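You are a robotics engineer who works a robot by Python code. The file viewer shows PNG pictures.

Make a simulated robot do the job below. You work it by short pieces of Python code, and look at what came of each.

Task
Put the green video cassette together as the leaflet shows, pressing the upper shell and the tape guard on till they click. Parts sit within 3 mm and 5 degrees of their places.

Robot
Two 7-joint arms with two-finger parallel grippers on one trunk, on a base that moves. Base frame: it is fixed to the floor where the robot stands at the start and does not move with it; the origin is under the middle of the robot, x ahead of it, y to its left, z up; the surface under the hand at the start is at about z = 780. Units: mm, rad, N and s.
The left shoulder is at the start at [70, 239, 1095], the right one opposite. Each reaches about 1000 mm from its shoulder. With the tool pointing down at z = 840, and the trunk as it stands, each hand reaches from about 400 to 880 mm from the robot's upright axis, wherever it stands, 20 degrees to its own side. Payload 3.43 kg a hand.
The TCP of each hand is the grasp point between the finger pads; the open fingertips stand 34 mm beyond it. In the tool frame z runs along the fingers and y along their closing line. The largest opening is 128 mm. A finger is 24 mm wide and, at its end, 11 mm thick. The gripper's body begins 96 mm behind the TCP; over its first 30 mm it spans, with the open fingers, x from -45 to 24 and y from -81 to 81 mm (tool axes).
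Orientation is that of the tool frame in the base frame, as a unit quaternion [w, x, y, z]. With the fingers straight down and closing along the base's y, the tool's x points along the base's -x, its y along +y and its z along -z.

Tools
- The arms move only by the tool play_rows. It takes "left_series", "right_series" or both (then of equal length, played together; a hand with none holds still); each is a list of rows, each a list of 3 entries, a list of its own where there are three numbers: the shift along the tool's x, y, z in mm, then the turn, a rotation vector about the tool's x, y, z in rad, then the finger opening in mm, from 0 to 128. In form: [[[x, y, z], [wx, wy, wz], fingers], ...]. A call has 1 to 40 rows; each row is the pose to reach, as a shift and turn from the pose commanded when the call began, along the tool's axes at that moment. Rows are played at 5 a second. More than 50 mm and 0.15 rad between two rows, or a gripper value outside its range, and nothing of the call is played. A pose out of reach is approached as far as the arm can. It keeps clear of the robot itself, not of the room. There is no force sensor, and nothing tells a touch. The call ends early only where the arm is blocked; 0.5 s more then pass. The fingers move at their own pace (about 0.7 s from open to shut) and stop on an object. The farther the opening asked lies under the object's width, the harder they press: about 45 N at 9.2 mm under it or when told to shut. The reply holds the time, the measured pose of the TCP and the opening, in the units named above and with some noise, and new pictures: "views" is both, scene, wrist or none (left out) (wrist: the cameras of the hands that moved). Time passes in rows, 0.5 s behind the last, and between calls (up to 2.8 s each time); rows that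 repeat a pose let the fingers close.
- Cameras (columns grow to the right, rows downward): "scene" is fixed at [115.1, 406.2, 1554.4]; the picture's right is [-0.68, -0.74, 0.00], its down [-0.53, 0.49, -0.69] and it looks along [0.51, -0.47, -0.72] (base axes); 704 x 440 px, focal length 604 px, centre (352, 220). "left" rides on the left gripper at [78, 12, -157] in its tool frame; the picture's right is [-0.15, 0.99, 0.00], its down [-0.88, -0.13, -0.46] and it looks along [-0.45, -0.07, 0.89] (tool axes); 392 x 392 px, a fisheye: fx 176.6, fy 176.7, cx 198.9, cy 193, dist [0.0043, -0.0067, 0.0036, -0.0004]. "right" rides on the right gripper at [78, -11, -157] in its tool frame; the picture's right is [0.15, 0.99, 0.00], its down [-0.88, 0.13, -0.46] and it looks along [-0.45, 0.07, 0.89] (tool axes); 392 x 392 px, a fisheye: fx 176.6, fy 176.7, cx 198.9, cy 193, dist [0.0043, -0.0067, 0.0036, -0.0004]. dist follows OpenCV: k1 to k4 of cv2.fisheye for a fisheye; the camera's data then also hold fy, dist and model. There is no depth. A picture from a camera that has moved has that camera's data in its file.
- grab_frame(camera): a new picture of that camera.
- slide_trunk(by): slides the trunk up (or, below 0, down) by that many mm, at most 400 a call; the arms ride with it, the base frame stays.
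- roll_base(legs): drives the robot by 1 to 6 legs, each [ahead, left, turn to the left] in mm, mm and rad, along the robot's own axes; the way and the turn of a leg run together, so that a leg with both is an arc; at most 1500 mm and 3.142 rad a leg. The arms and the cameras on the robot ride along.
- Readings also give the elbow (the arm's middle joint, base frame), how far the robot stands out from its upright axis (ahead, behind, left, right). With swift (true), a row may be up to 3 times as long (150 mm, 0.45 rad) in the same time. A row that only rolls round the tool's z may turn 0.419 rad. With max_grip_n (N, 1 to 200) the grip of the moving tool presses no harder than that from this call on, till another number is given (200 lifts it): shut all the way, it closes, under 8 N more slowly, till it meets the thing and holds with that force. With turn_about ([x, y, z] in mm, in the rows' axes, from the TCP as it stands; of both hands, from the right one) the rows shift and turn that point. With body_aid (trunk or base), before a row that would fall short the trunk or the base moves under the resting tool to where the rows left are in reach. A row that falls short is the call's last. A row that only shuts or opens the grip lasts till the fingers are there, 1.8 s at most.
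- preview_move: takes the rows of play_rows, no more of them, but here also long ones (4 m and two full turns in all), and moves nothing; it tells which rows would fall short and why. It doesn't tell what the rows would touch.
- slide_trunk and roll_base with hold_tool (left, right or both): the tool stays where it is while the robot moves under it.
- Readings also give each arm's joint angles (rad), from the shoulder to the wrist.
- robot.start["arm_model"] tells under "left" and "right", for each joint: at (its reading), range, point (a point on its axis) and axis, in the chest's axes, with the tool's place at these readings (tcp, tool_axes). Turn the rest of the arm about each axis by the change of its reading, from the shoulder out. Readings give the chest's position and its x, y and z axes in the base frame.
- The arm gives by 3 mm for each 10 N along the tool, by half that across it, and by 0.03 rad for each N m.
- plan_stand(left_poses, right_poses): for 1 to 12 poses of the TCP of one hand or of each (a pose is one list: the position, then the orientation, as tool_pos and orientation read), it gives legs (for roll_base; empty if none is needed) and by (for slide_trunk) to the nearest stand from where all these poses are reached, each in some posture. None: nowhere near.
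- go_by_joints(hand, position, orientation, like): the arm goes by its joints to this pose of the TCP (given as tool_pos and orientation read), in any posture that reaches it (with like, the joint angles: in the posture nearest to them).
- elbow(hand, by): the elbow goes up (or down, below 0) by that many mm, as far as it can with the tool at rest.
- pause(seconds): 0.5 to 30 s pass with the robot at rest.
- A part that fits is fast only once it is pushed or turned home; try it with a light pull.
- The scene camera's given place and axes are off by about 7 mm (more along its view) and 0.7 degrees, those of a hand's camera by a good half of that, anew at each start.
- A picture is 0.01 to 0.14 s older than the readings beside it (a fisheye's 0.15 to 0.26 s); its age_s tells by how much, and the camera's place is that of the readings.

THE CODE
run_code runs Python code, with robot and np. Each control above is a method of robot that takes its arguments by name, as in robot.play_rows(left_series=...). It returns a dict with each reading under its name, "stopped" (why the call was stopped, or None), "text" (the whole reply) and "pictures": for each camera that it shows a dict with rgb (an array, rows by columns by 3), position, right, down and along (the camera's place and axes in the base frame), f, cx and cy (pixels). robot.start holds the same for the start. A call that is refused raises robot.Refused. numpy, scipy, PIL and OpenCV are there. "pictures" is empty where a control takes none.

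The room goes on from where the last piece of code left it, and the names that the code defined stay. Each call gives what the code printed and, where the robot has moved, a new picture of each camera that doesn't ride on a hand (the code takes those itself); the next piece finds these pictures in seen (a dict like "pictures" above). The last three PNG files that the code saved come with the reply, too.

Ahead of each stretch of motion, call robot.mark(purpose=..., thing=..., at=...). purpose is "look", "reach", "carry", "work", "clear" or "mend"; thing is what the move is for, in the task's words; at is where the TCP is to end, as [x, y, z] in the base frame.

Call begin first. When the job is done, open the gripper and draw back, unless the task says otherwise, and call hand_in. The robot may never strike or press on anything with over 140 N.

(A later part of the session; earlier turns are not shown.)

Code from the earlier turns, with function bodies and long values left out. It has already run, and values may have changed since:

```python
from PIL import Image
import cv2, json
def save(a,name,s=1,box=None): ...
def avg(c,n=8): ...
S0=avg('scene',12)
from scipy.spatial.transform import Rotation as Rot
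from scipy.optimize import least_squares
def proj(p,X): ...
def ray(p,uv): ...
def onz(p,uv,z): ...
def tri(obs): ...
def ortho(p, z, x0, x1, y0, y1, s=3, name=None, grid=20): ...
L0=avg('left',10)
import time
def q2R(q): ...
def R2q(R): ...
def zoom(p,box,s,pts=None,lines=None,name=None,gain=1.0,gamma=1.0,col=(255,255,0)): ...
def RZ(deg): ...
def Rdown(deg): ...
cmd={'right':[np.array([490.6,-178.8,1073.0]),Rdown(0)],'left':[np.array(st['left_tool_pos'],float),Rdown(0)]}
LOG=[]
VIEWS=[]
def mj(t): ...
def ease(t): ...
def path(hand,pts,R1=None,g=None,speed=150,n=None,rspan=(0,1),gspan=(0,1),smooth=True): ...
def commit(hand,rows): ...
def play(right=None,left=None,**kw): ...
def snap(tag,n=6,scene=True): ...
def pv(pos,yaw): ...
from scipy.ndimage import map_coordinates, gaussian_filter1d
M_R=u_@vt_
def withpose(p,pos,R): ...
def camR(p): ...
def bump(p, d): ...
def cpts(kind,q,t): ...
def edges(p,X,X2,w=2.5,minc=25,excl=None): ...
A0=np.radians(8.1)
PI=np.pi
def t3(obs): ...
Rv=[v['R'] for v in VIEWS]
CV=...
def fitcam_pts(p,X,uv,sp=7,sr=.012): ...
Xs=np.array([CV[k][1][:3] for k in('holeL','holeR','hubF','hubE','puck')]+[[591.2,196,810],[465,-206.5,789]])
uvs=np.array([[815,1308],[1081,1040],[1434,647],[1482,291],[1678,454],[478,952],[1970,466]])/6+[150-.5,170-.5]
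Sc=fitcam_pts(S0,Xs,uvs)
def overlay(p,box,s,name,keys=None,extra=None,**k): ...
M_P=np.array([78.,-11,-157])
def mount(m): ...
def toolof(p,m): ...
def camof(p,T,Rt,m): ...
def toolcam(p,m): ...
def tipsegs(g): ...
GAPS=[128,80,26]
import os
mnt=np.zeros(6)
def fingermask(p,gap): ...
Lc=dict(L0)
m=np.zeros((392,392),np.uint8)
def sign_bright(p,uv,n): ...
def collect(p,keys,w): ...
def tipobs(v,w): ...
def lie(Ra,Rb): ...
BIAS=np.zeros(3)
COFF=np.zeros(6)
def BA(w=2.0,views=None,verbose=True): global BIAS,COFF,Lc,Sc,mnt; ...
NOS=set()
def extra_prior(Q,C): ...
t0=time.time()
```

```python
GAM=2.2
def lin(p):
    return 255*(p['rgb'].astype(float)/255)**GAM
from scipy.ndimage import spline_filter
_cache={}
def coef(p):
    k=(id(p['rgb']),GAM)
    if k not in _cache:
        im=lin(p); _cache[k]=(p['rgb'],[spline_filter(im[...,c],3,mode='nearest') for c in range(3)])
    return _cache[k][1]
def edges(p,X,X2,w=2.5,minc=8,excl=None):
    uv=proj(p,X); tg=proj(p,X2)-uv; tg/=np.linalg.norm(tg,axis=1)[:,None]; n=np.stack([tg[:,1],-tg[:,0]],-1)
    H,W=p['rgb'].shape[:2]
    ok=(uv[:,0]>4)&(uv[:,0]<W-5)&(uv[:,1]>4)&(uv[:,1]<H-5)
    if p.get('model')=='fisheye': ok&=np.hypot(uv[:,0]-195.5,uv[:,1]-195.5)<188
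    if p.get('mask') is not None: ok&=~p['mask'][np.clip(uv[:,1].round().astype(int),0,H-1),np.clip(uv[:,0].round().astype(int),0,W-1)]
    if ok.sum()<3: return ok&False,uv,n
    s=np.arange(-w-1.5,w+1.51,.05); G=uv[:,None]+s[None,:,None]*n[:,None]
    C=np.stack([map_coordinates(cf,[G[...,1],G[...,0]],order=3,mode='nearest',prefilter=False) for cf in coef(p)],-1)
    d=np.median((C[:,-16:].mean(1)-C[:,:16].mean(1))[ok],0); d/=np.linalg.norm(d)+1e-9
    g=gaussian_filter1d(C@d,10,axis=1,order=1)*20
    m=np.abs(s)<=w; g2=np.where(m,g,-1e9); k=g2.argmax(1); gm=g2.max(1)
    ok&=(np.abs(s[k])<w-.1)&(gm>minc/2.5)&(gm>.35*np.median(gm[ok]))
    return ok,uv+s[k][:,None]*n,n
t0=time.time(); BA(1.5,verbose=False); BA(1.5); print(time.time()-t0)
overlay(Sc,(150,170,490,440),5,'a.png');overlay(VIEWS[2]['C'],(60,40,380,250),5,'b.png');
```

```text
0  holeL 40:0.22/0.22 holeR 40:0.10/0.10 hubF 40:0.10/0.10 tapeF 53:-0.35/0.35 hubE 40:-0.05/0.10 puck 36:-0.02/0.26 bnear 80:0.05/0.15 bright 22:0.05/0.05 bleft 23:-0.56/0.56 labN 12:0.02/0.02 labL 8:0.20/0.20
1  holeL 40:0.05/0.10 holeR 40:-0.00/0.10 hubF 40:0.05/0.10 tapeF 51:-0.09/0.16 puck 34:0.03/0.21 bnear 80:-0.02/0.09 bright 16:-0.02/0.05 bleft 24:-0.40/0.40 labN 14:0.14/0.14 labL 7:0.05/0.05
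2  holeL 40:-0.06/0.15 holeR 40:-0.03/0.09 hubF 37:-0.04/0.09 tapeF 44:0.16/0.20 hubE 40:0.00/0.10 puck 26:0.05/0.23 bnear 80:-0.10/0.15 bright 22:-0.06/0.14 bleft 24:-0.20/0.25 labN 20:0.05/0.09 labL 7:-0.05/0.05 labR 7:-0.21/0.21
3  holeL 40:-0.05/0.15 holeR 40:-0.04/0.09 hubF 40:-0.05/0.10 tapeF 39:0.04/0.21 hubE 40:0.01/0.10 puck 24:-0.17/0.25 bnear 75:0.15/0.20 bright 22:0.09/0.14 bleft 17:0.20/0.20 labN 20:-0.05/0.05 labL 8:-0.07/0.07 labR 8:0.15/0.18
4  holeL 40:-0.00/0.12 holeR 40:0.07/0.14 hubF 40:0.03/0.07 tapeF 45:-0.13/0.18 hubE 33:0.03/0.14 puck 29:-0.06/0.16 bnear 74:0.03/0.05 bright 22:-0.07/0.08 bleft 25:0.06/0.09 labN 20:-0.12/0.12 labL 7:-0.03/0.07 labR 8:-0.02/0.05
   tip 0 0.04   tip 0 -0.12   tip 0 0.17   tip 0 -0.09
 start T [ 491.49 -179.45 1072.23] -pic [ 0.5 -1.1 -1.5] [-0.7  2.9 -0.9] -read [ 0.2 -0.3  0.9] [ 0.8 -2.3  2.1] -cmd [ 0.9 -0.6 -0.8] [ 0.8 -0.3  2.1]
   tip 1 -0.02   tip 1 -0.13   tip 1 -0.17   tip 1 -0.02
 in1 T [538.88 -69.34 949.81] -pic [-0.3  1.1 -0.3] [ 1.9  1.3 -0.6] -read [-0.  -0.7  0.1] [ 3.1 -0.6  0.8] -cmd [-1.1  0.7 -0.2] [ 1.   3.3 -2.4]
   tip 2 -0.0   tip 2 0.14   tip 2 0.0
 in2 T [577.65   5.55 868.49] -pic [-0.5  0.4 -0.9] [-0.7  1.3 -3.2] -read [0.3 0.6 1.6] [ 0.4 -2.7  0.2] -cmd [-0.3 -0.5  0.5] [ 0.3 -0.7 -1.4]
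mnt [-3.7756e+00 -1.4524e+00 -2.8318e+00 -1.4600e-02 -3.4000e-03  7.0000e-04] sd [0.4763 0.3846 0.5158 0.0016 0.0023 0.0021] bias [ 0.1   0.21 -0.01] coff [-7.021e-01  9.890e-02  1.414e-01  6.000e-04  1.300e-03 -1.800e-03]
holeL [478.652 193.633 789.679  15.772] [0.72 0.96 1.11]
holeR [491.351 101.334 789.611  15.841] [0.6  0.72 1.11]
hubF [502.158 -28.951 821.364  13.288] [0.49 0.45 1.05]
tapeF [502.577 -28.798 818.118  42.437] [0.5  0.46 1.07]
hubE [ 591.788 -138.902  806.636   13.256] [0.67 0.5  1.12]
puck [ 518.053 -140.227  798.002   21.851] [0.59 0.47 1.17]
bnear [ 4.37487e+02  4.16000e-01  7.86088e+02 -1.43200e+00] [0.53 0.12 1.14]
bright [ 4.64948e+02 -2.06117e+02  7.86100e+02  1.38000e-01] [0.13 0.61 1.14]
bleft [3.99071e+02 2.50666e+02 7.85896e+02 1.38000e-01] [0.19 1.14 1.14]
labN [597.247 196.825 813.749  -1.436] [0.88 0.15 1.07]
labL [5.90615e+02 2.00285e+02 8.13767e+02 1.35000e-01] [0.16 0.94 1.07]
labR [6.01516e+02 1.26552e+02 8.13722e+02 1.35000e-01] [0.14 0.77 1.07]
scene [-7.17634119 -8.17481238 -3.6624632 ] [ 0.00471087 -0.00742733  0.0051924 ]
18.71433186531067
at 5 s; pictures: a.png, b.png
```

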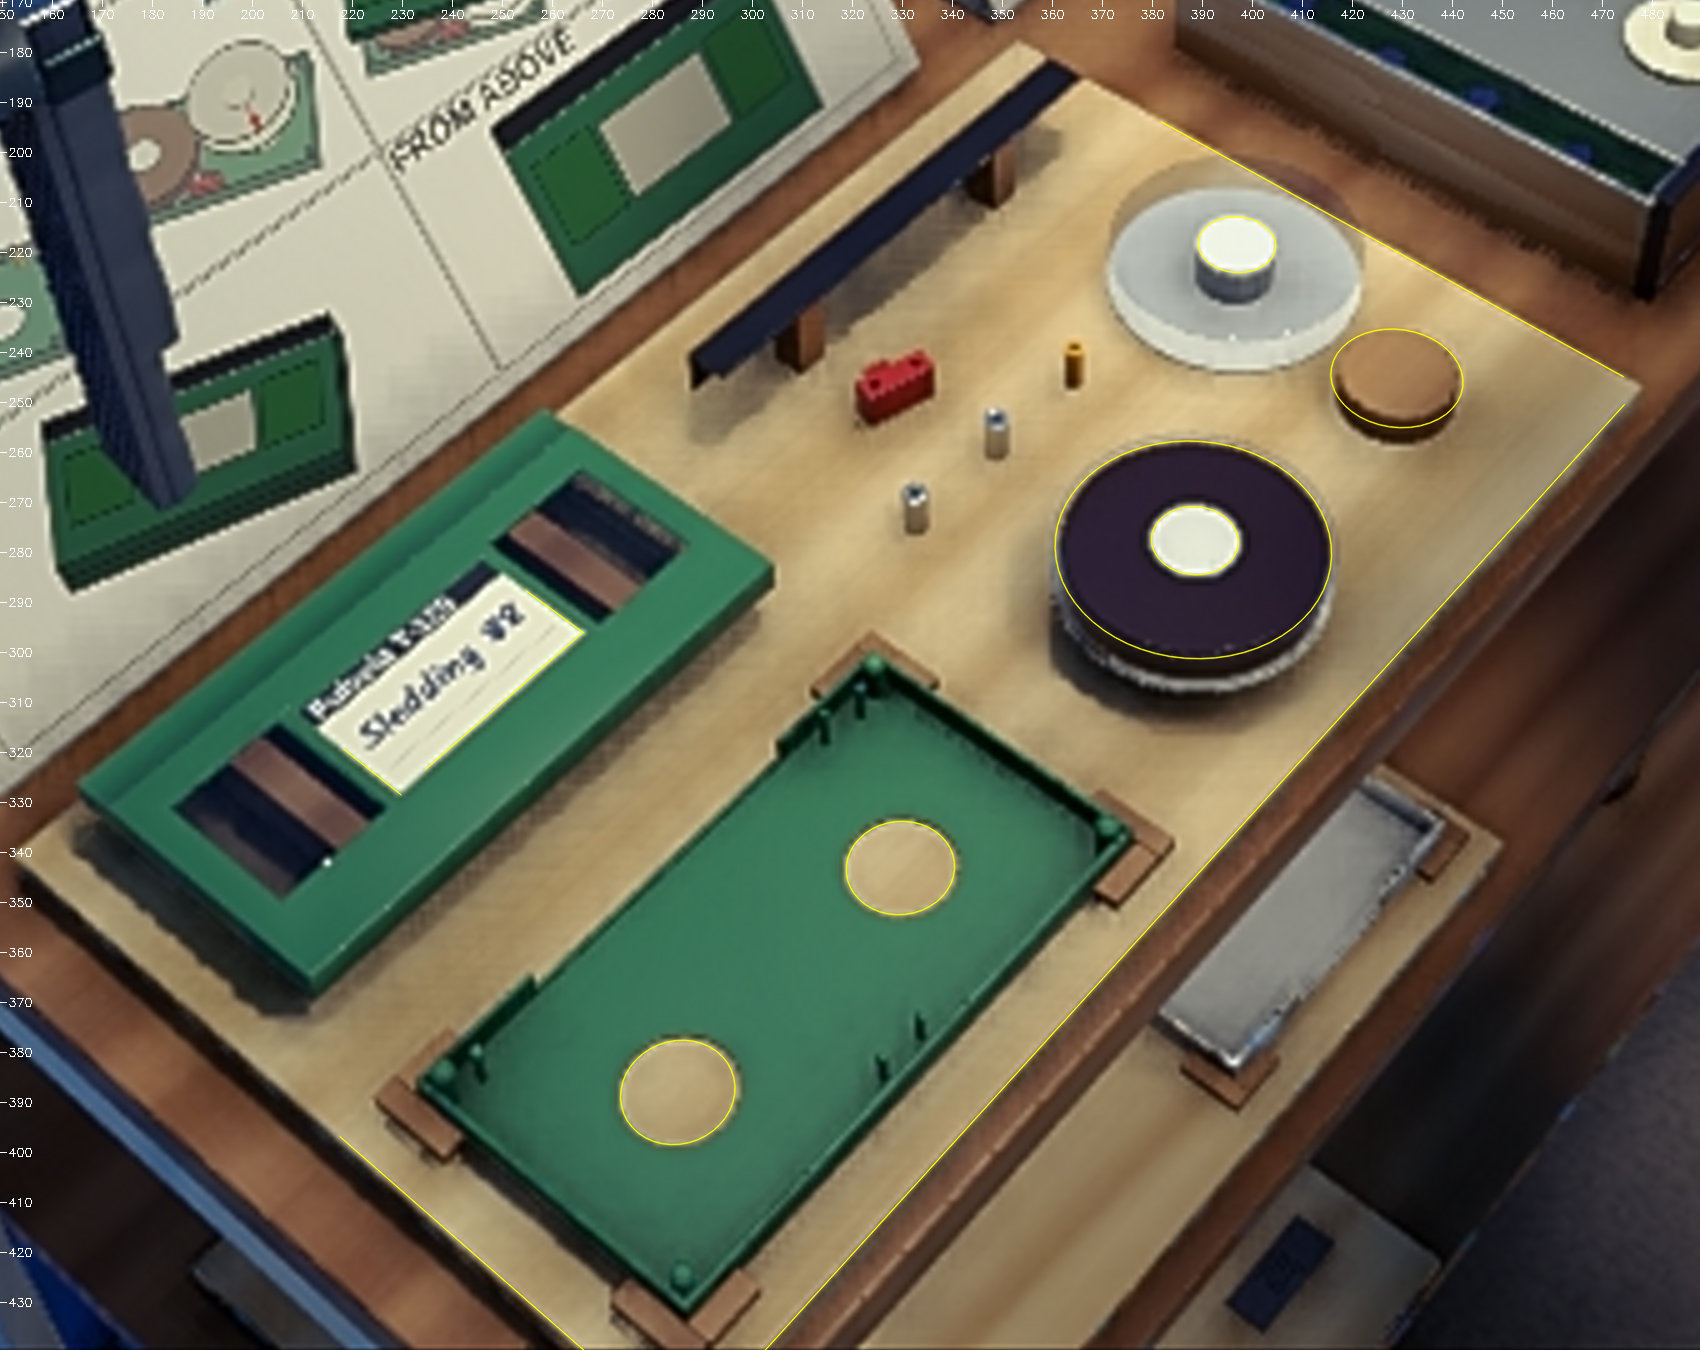

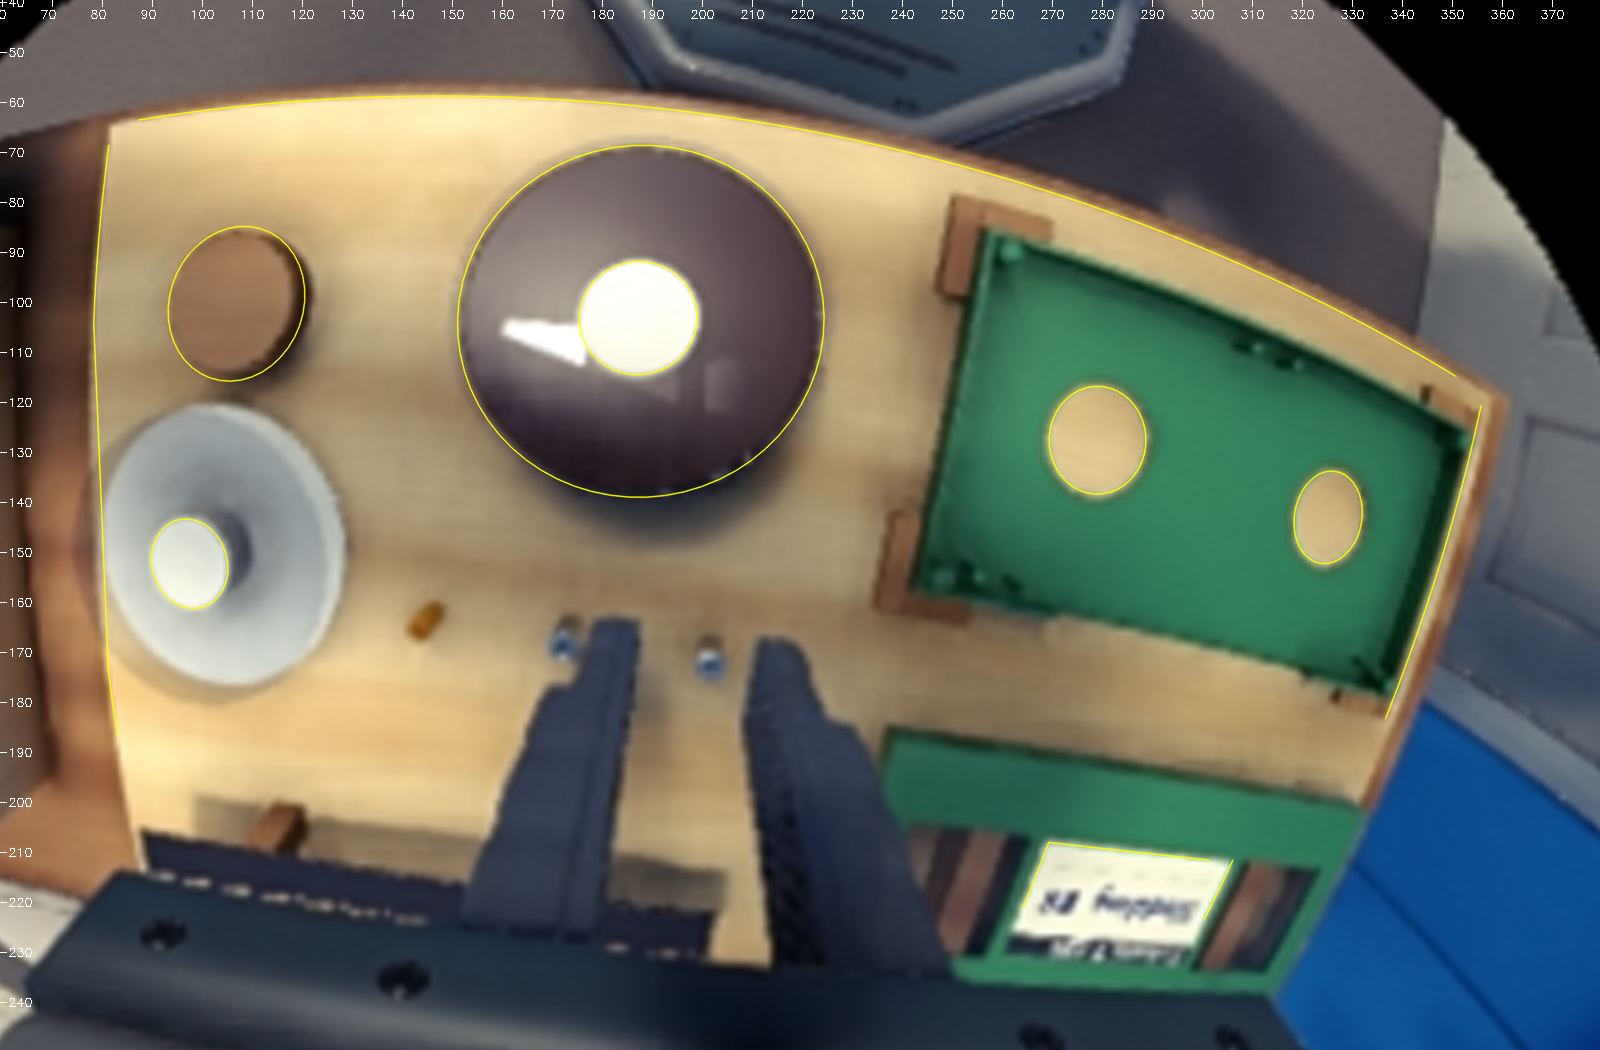

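```python
CVold=dict(CV)
for k in('puck','tapeF','bleft'): CV.pop(k)
def extra_prior(Q,C):
    zb=Q['bnear'][2]
    return np.array([(Q['bright'][2]-zb)/.1,(Q['holeL'][2]-Q['holeR'][2])/.1,(Q['labL'][2]-Q['labN'][2])/.1,(Q['labR'][2]-Q['labN'][2])/.1,
      (Q['bright'][3]-Q['bnear'][3]-PI/2)/.0005,(Q['labL'][3]-Q['labN'][3]-PI/2)/.001,(Q['labR'][3]-Q['labN'][3]-PI/2)/.001])
BA(1.5,verbose=False); BA(1.5)
def tile(ims,name,ax=1):
    if ax==1:
        h=max(i.shape[0] for i in ims); ims=[np.pad(i,((0,h-i.shape[0]),(0,4),(0,0))) for i in ims]
    else:
        w=max(i.shape[1] for i in ims); ims=[np.pad(i,((0,4),(0,w-i.shape[1]),(0,0))) for i in ims]
    o=np.concatenate(ims,ax)
    if name: Image.fromarray(o).save(name)
    return o
zoom(Sc,(315,230,375,282),28,name='a.png')
tile([zoom(Sc,(228,360,262,395),18,gain=1.7),zoom(Sc,(300,293,340,328),18,gain=1.7),zoom(Sc,(316,362,346,397),18,gain=1.7)],'b.png')
C2=VIEWS[2]['C']
tile([zoom(C2,(238,140,275,175),18,gain=1.7),zoom(C2,(315,155,345,190),18,gain=1.7),zoom(C2,(298,92,330,127),18,gain=1.7)],'c.png');
```

```text
0  holeL 40:0.09/0.10 holeR 40:0.07/0.07 hubF 40:0.04/0.07 hubE 40:-0.10/0.12 bnear 80:-0.03/0.13 bright 22:0.09/0.10 labN 12:-0.03/0.03 labL 8:0.15/0.15
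1  holeL 40:0.06/0.07 holeR 40:-0.03/0.12 hubF 40:0.02/0.08 bnear 80:-0.03/0.07 bright 16:0.02/0.07 labN 15:0.02/0.13 labL 7:-0.01/0.02
2  holeL 40:-0.03/0.12 holeR 40:-0.03/0.10 hubF 37:0.01/0.06 hubE 40:0.02/0.08 bnear 79:0.03/0.08 bright 22:-0.03/0.12 labN 20:-0.00/0.07 labL 7:-0.03/0.03 labR 7:-0.14/0.17
3  holeL 40:-0.07/0.12 holeR 40:0.00/0.10 hubF 40:0.02/0.08 hubE 40:0.03/0.09 bnear 75:0.01/0.06 bright 22:0.01/0.03 labN 20:0.01/0.03 labL 8:-0.03/0.03 labR 8:0.15/0.17
4  holeL 40:0.03/0.12 holeR 40:0.08/0.12 hubF 40:0.02/0.07 hubE 33:0.02/0.12 bnear 77:0.03/0.07 bright 22:-0.07/0.08 labN 20:-0.01/0.07 labL 7:-0.02/0.08 labR 8:-0.10/0.13
   tip 0 -0.08   tip 0 0.03   tip 0 0.1   tip 0 0.03
 start T [ 491.53 -178.85 1072.74] -pic [ 0.6 -0.5 -1. ] [-0.9  1.5 -1.4] -read [0.2 0.3 1.4] [ 0.7 -3.6  1.6] -cmd [ 0.9 -0.  -0.3] [ 0.7 -1.6  1.6]
   tip 1 0.02   tip 1 -0.03   tip 1 -0.23   tip 1 0.04
 in1 T [538.93 -69.34 949.9 ] -pic [-0.2  1.1 -0.2] [ 0.5  1.3 -0.2] -read [ 0.  -0.7  0.2] [ 1.7 -0.6  1.3] -cmd [-1.1  0.7 -0.1] [-0.4  3.3 -2. ]
   tip 2 0.15   tip 2 0.17   tip 2 0.04
 in2 T [577.53   4.86 867.97] -pic [-0.6 -0.3 -1.4] [-1.   2.9 -2.1] -read [ 0.1 -0.   1.1] [ 0.2 -1.1  1.3] -cmd [-0.5 -1.1 -0. ] [ 0.   0.9 -0.3]
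mnt [-4.2126e+00 -4.5200e-02 -2.3967e+00 -7.7000e-03 -1.1000e-03  5.0000e-04] sd [0.5077 0.4122 0.5244 0.0017 0.0025 0.0021] bias [-0.08  0.07 -0.08] coff [-7.377e-01 -2.258e-01 -6.160e-02 -2.000e-04  2.000e-03 -1.100e-03]
holeL [478.206 192.661 787.47   16.099] [0.73 0.97 1.16]
holeR [491.063 100.415 787.461  16.142] [0.61 0.72 1.16]
hubF [502.006 -29.771 820.457  13.556] [0.5  0.46 1.08]
hubE [ 591.74  -139.964  806.185   13.598] [0.68 0.52 1.14]
bnear [ 4.36757e+02  3.14000e-01  7.86209e+02 -1.43200e+00] [0.55 0.13 1.16]
bright [ 4.65185e+02 -2.07816e+02  7.86233e+02  1.39000e-01] [0.13 0.64 1.16]
labN [596.504 196.721 810.978  -1.431] [0.88 0.16 1.14]
labL [5.90661e+02 1.99955e+02 8.10992e+02 1.40000e-01] [0.17 0.95 1.14]
labR [6.01651e+02 1.25586e+02 8.10963e+02 1.40000e-01] [0.15 0.78 1.14]
scene [-2.83567015 -0.50817004 -6.55720906] [-0.00559122 -0.00205778  0.00364802]
at 5 s; pictures: a.png, b.png, c.png
```

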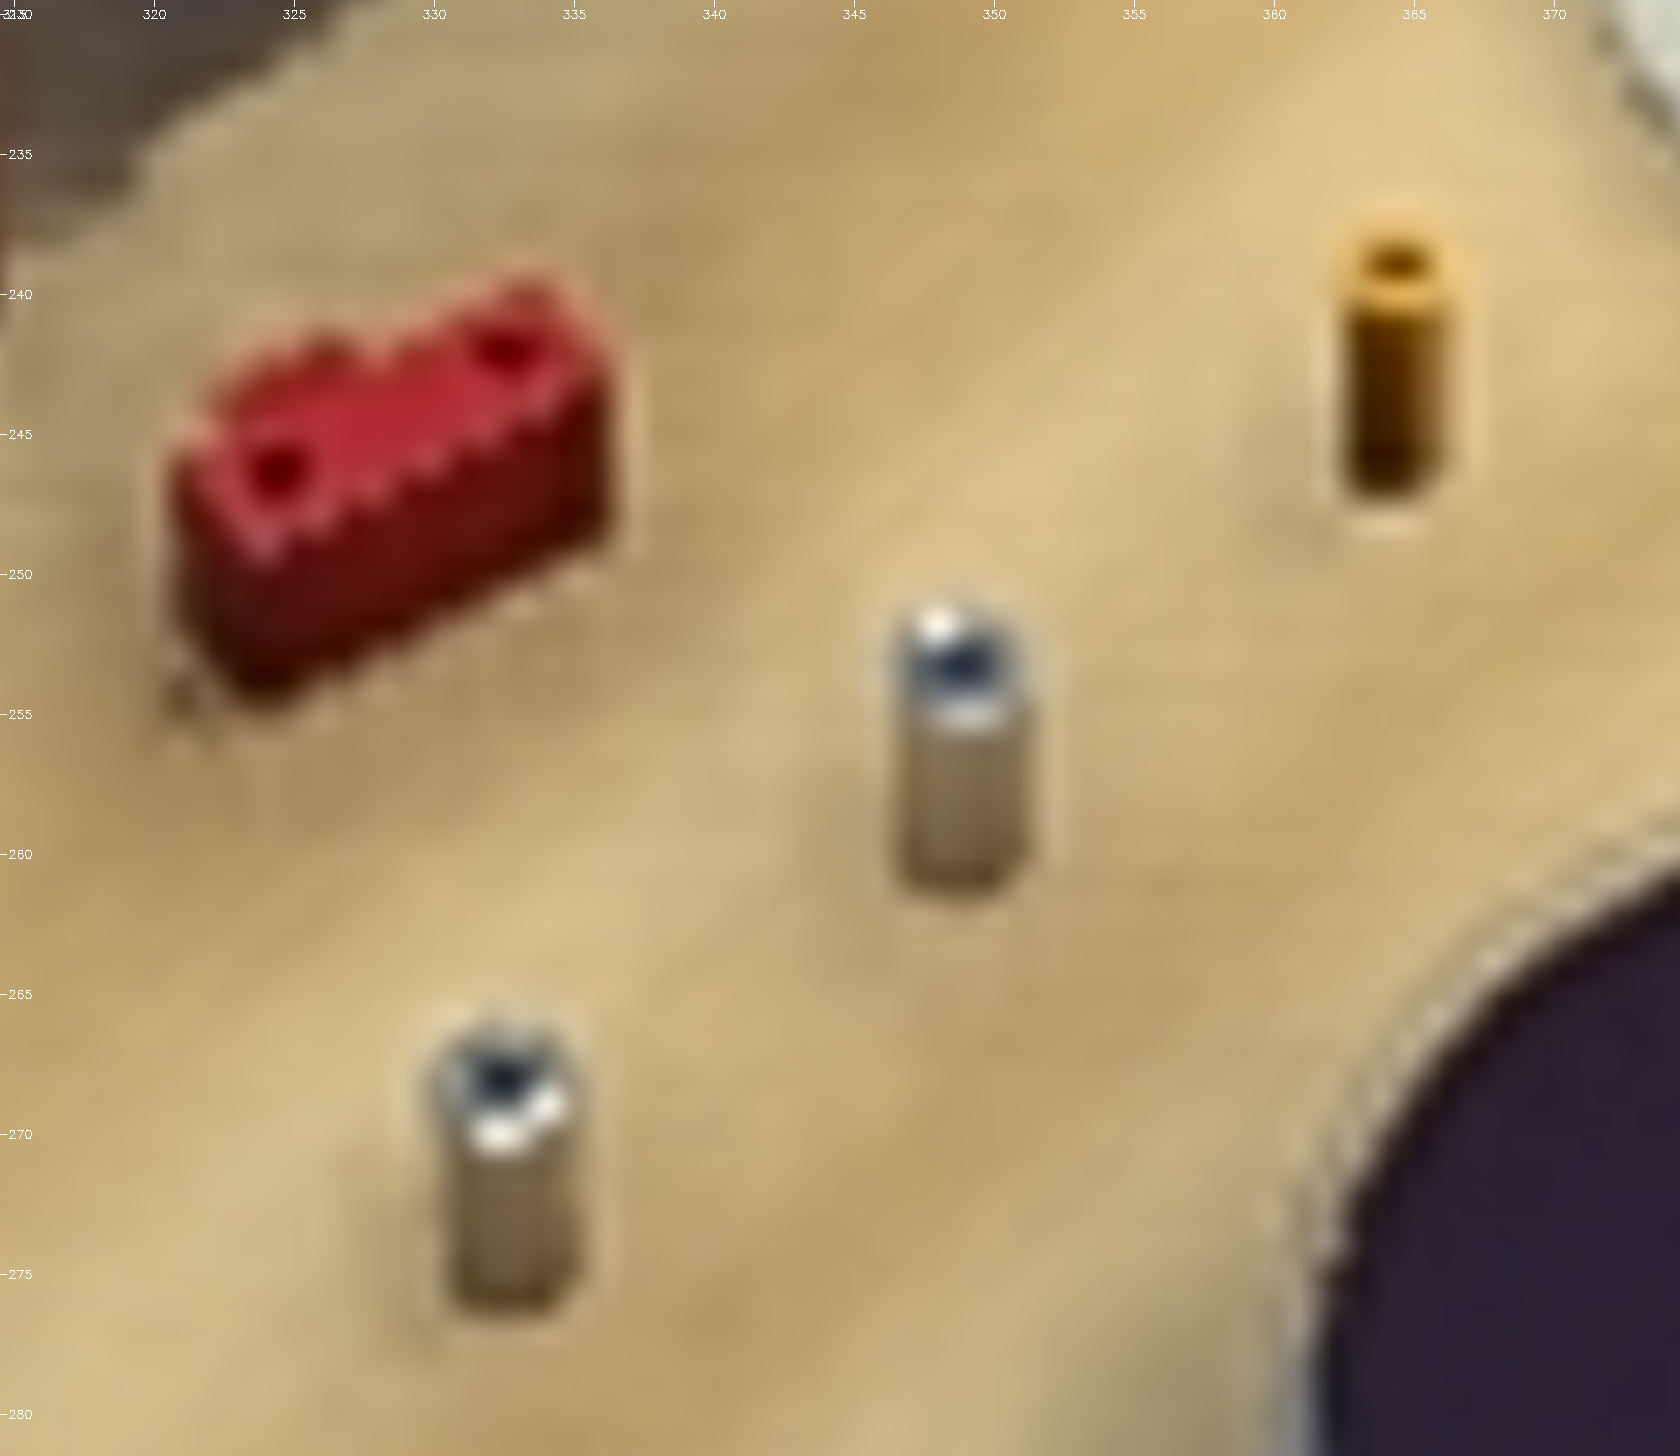

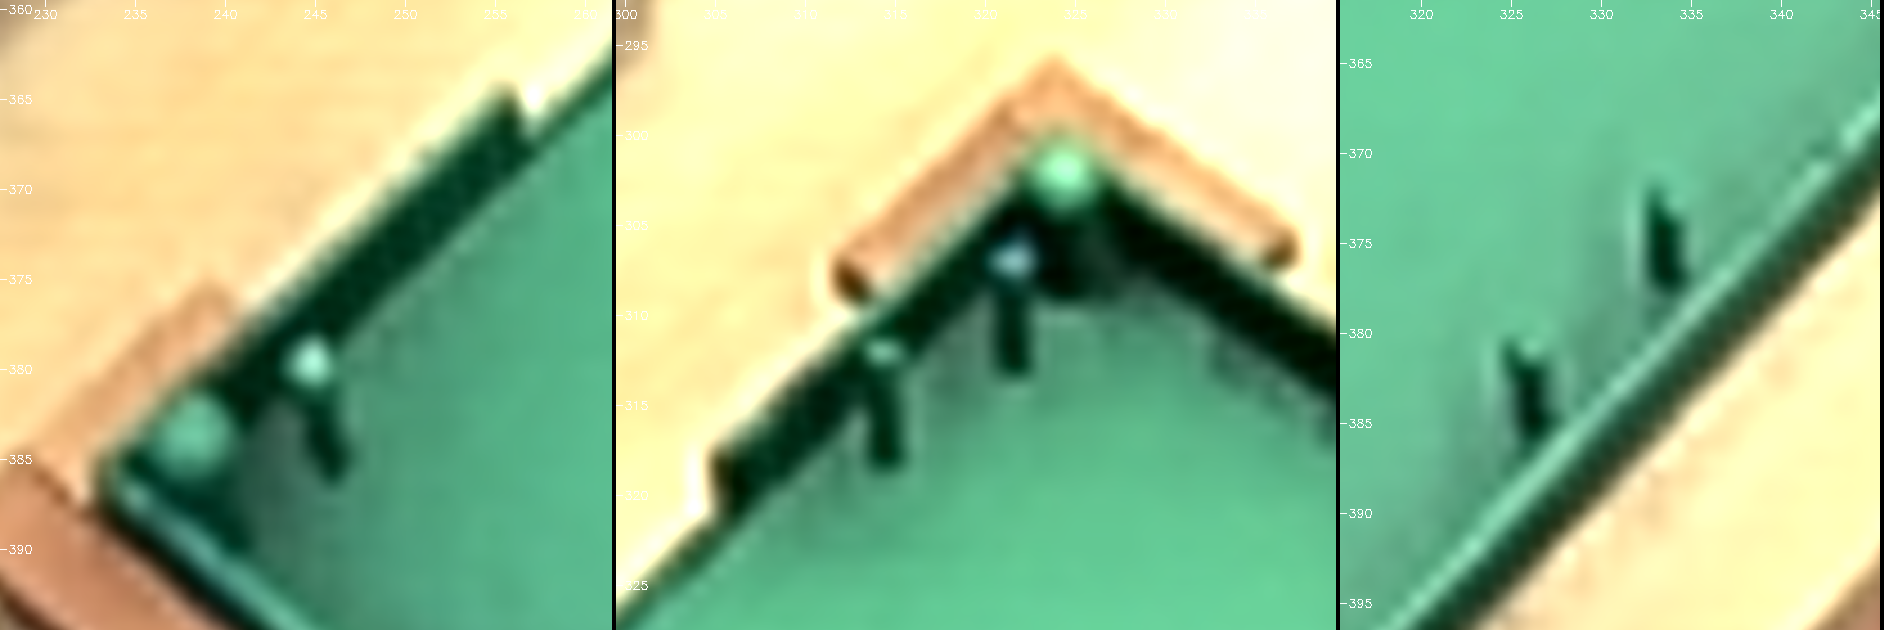

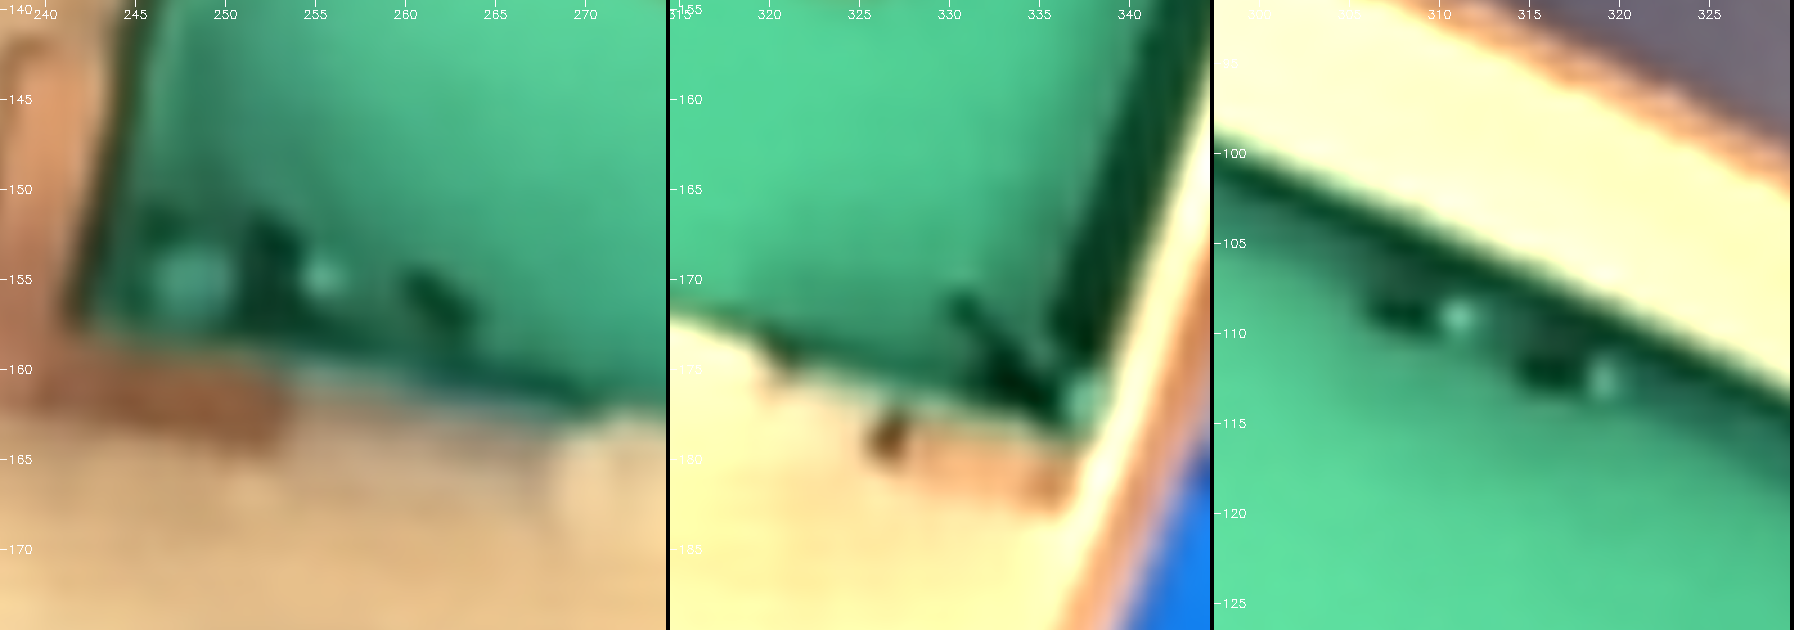

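```python
def shellframe():
    a,b=CV['holeL'][1][:2],CV['holeR'][1][:2]; c=(a+b)/2; e=(a-b)/np.linalg.norm(a-b)
    return c,np.degrees(np.arctan2(-e[0],e[1]))
SC,SY=shellframe(); print(SC,SY,np.linalg.norm(CV['holeL'][1][:2]-CV['holeR'][1][:2]))
def toS(X): X=np.asarray(X,float); return (X-np.r_[SC,0])@RZ(SY)
def fromS(X): return np.asarray(X,float)@RZ(SY).T+np.r_[SC,0]
pts={'r1':((332.4,268.0),(201.4,172.7)),'r2':((348.8,253.2),(172.0,168.6)),'ro':((364.4,238.9),(143.3,165.6)),
'pLt':((244.8,379.6),(335,174.3)),'pLb':((246,385.3),(330.6,171.5)),'pRt':((321.5,306.9),(255.3,154.8)),'pRb':((321.6,312.5),(252.3,152.3)),
'pOt':((314.3,312.0),(264.3,157.8)),'pOb':((314.5,317.8),(260.8,155.4)),'k1':((325.7,380.8),(319.1,112.5)),'k2':((333.3,372.2),(311.1,109.0)),
'cL':((238,383.7),(337.6,176.8)),'cR':((324.3,301.9),(248.2,155))}
PT={}
for k,(a,b) in pts.items():
    X,e=tri([(Sc,np.array(a)),(C2,np.array(b))]); PT[k]=X; print(k,np.round(X,1),np.round(toS(X),1),e)
def cyl(X,r,z0,z1):
    t=np.linspace(0,2*PI,25); return [cpts('c',[X[0],X[1],z0,r],t),cpts('c',[X[0],X[1],z1,r],t)]
ex=cyl(PT['r1'],3.6,786.2,PT['r1'][2])+cyl(PT['r2'],3.6,786.2,PT['r2'][2])+cyl(PT['ro'],2.8,786.2,PT['ro'][2])
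tile([overlay(Sc,(325,232,372,282),16,None,keys=[],extra=ex),overlay(C2,(135,150,210,185),14,None,keys=[],extra=ex)],'a.png')
# fingers in the scene camera as a check
def fingerlines(T,Rt,g):
    L=[]
    for sg in (1,-1):
        P=np.array([[12,g/2,34],[-12,g/2,34],[-12,g/2+11,34],[12,g/2+11,34],[12,g/2,34],[12,g/2,-20]])*[1,sg,1]; L.append(T+P@Rt.T)
    return L
def sceneof(v): return withpose(v['S'],Sc['position'],camR(Sc))
ims=[]
for v in VIEWS:
    T,Rt=toolof(v['C'],mnt); L=fingerlines(T,Rt,v['gap']); u=proj(Sc,T+Rt@[0,0,34]).round()
    ims.append(overlay(sceneof(v),(u[0]-45,u[1]-35,u[0]+45,u[1]+35),7,None,keys=[],extra=L,gamma=.7))
tile(ims,'b.png');
```

```text
[484.63462137 146.53801738] 7.93425907077147 93.13773832325731
r1 [585.3  12.  802.7] [  81.2 -147.1  802.7] [array([0.1, 0.1]), array([0. , 0.2])]
r2 [590.2 -27.8 803.6] [  80.5 -187.2  803.6] [array([0.2, 0.1]), array([0. , 0.2])]
ro [595.6 -67.4 804.6] [  80.3 -227.2  804.6] [array([0., 0.]), array([0., 0.])]
pLt [517.5 230.2 802.8] [ 44.1  78.3 802.8] [array([0.2, 0.1]), array([0. , 0.2])]
pLb [517.2 230.9 788.8] [ 43.9  79.  788.8] [array([-0., -0.]), array([-0., -0.])]
pRt [539.2  74.2 803.2] [ 44.  -79.2 803.2] [array([0.1, 0.1]), array([0. , 0.1])]
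pRb [539.4  74.4 788.7] [ 44.3 -79.  788.7] [array([0.2, 0.1]), array([0. , 0.2])]
pOt [538.9  88.3 803.5] [ 45.8 -65.2 803.5] [array([0.2, 0.1]), array([0. , 0.3])]
pOb [539.4  88.6 788.5] [ 46.2 -65.  788.5] [array([0.1, 0.1]), array([0. , 0.1])]
k1 [442.8 148.9 800.4] [-41.1   8.1 800.4] [array([0.2, 0.1]), array([0. , 0.2])]
k2 [445.2 132.7 801.1] [-40.9  -8.2 801.1] [array([0.3, 0.1]), array([0.1, 0.3])]
cL [519.1 240.5 802.1] [ 47.1  88.3 802.1] [array([0.1, 0.1]), array([0. , 0.1])]
cR [543.   64.9 803.1] [ 46.6 -88.9 803.1] [array([0.3, 0.2]), array([0.1, 0.4])]
at 5 s; pictures: a.png, b.png
```

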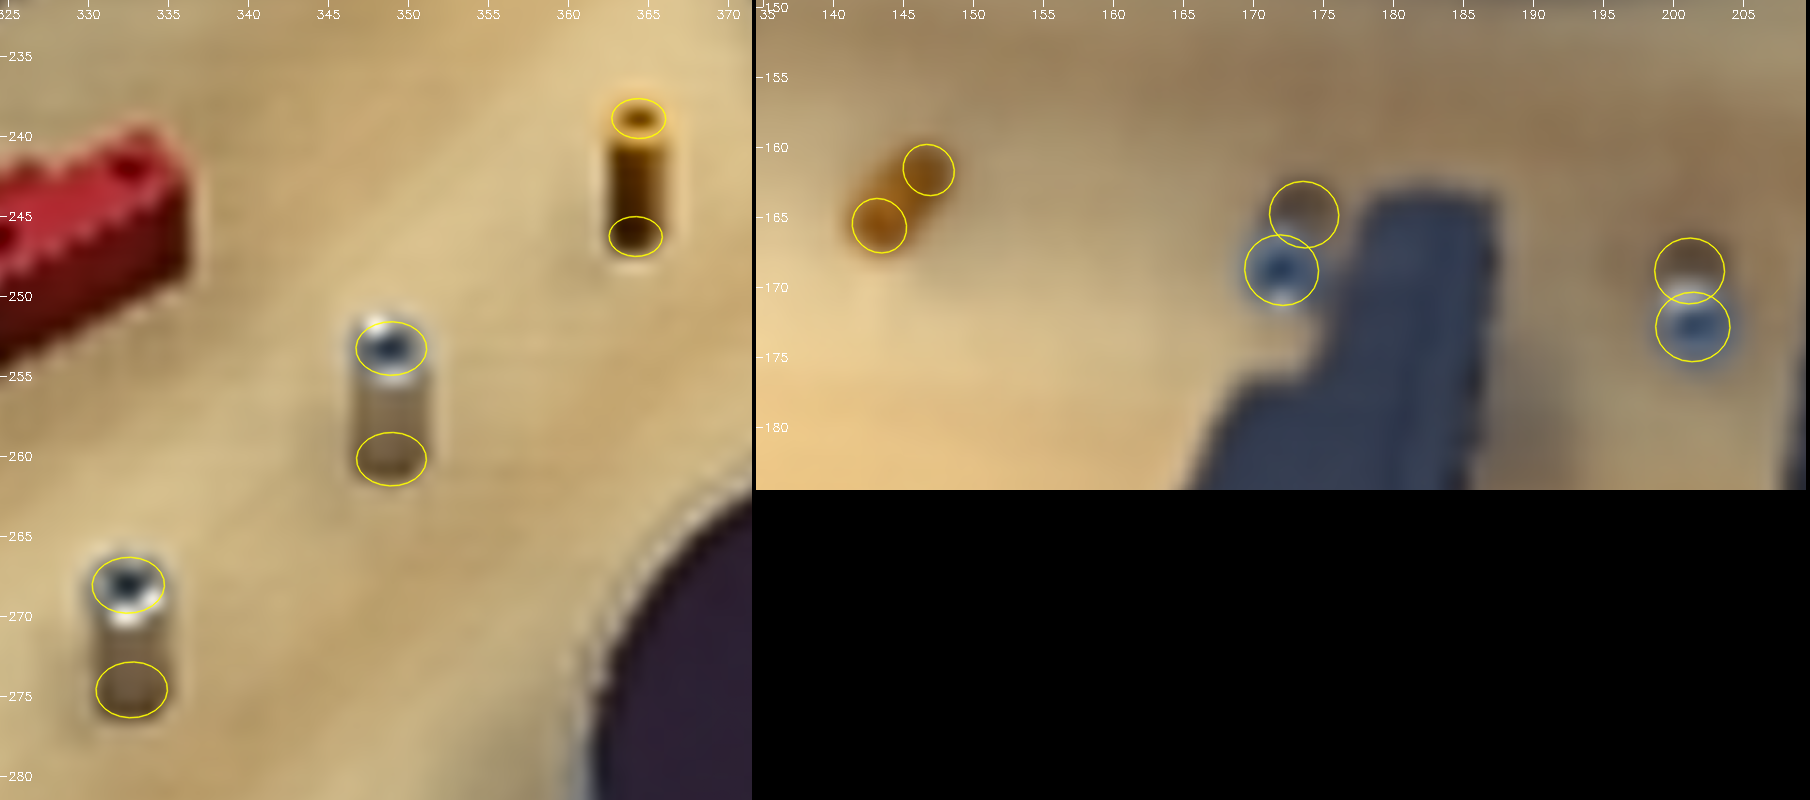

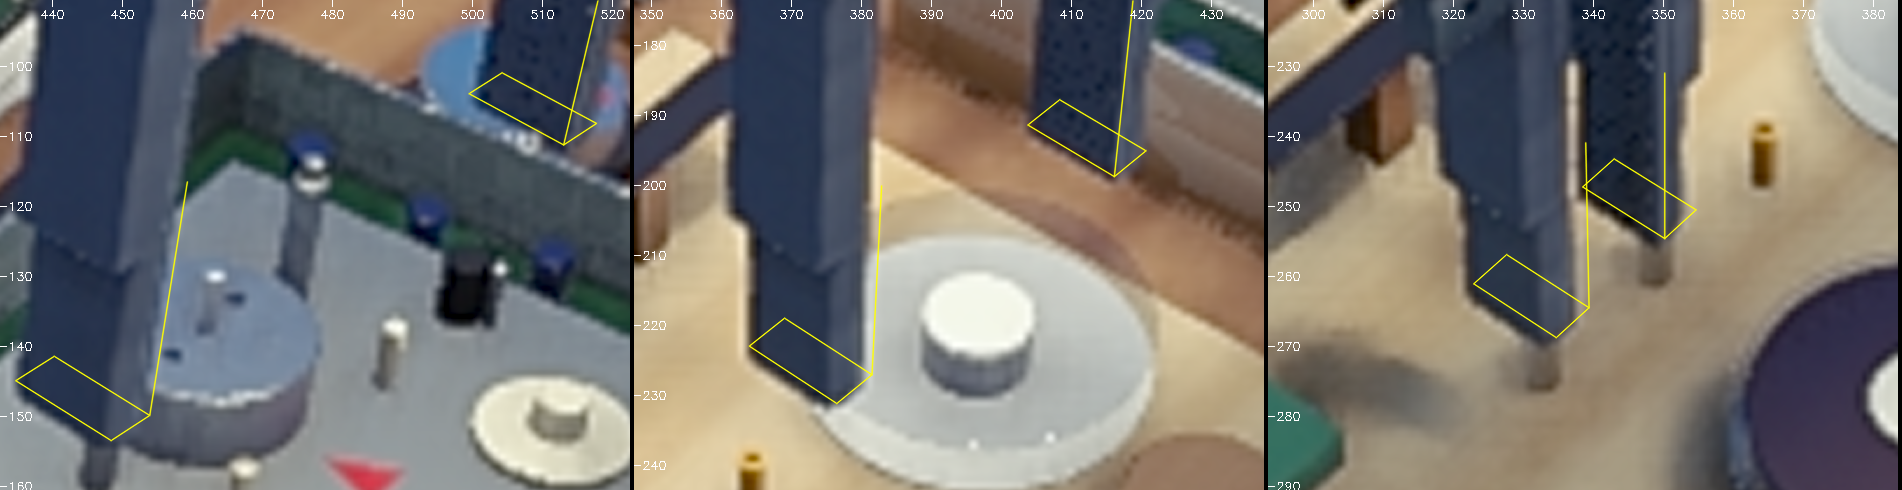

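```python
a=avg('right',6); s=avg('scene',6)
print(a['position'],VIEWS[2]['R']['position'],a['age_s'],VIEWS[2]['R']['age_s'],s['age_s'])
d1=np.abs(a['rgb'].astype(int)-VIEWS[2]['R']['rgb']).mean(2); d2=np.abs(s['rgb'].astype(int)-VIEWS[2]['S']['rgb']).mean(2)
print(d1.mean(),d1.max(),d2.mean(),d2.max())
tile([np.clip(np.dstack([d1]*3)*8,0,255).astype(np.uint8),np.clip(np.dstack([d2]*3)*8,0,255).astype(np.uint8)],'a.png');
print(LOG[-1][0]['text'])
```

```text
[ 502.2  -16.9 1026.2] [ 502.2  -16.9 1026.2] 0.173 0.173 0.026
0.5512937317784257 2.6666666666666665 0.32617725550964183 2.0
time_s: 5.0
left_tool_pos: [510.8, 456.9, 1071.6]
left_orientation: [-0.001, -0.001, 1.0, -0.001]
left_finger_gap: 128.2
left_joint angles: [2.019, 1.176, -1.557, 1.794, -1.297, 1.943, -2.47]
left_elbow: [247.1, 622.2, 1179.0]
right_tool_pos: [577.4, 4.9, 866.9]
right_orientation: [-0.001, -0.069, 0.998, 0.0]
right_finger_gap: 26.0
right_joint angles: [1.581, 0.276, -1.557, 1.696, -1.56, 1.585, -1.861]
right_elbow: [490.0, -327.4, 1099.0]
right joints allow a turn about the tool's z of: [4.887, -1.047]
trunk travel left (down, up): [-575.0, 365.0]
robot x, y, heading: [-0.6, 4.2, -0.001]
stands out: [625.0, 299.0, 697.0, 383.0]
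chest position: [3.3, 2.2, 1095.3]
chest axes: [[1.0, -0.0001, -0.004], [0.0, 1.0, -0.0017], [0.004, 0.0017, 1.0]]
at 5 s; pictures: a.png
```

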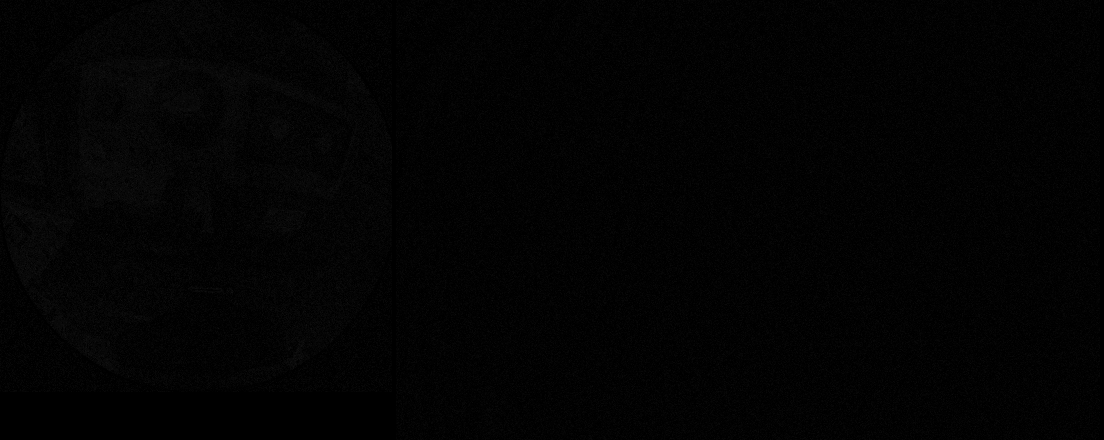

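```python
def locate(v,keys=None,init=None,ws=(3,2,1.5),verbose=True):
    p=v['R']
    if init is None: c=camof(p,v['cmd'][0],v['cmd'][1],mnt)
    else: c=withpose(p,init['position'],camR(init))
    keys=[k for k in CV if k in v['use']] if keys is None else keys
    for w in ws:
        O=collect(c,keys,w)
        def f(d):
            cc=bump(c,d*[1,1,1,.003,.003,.003]); E=[]
            for k,t,uv,n,sb in O: E.append((((uv-proj(cc,cpts(CV[k][0],CV[k][1],t)))*n).sum(1)+BIAS[0]*sb)/.25*.6)
            e=np.concatenate(E); e=np.sign(e)*np.sqrt(np.log1p(e**2)); T,Rt=toolof(cc,mnt)
            return np.r_[e,(T-v['cmd'][0])/3,lie(Rt,v['cmd'][1])/.005]
        s=least_squares(f,np.zeros(6)); c=bump(c,s.x*[1,1,1,.003,.003,.003])
    v['C']=c; T,Rt=toolof(c,mnt); v['T']=T; v['Rt']=Rt
    if verbose:
        print(' '.join('%s %d:%.2f'%(k,len(t),np.median(np.abs(((uv-proj(c,cpts(CV[k][0],CV[k][1],t)))*n).sum(1)+BIAS[0]*sb))) for k,t,uv,n,sb in O))
        print(v['tag'],'T',np.round(T,2),'-cmd',np.round(T-v['cmd'][0],2),np.round(lie(Rt,v['cmd'][1])*1e3,1),'tip-cmd',np.round(T+Rt@[0,0,40]-v['cmd'][0]-v['cmd'][1]@[0,0,40],2))
    return T,Rt
USE=set(CV)
def look(tag,wait=0.5,n=8,**k):
    if wait:
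        r=robot.pause(seconds=wait); LOG.append((r,[cmd['right'][0].copy(),cmd['right'][1].copy()])); print('t',r['time_s'],'read',r['right_tool_pos'],'gap',r['right_finger_gap'])
    v=snap(tag,n); v['gap']=v['read']['right_finger_gap']; v['R']['mask']=fingermask(v['R'],v['gap']); v['use']=set(USE)
    locate(v,**k); return v
locate(VIEWS[2])
v=look('in2b')
d2=np.abs(v['S']['rgb'].astype(int)-VIEWS[2]['S']['rgb']).mean(2); print(d2.max())
```

```text
holeL 40:0.12 holeR 40:0.09 hubF 37:0.06 hubE 40:0.08 bnear 79:0.09 bright 22:0.12 labN 20:0.10 labL 7:0.07 labR 7:0.18
in2 T [577.54   4.82 867.95] -cmd [-0.46 -1.18 -0.05] [ 0.3  1.  -0.4] tip-cmd [-0.5  -1.17 -0.05]
t 5.5 read [577.4, 5.1, 866.7] gap 26.0
3 in2b cam in cmd tool [  78.45  -12.1  -157.9 ] cam in read tool [  77.71  -11.41 -159.2 ]
holeL 40:0.12 holeR 40:0.09 hubF 36:0.07 hubE 40:0.07 bnear 79:0.07 bright 22:0.08 labN 20:0.09 labL 7:0.03 labR 8:0.07
in2b T [577.91   6.   866.49] -cmd [-0.09 -0.   -1.51] [ 1.7 -2.6  0. ] tip-cmd [ 0.01  0.07 -1.51]
165.33333333333334
at 5 s; pictures: scene
```

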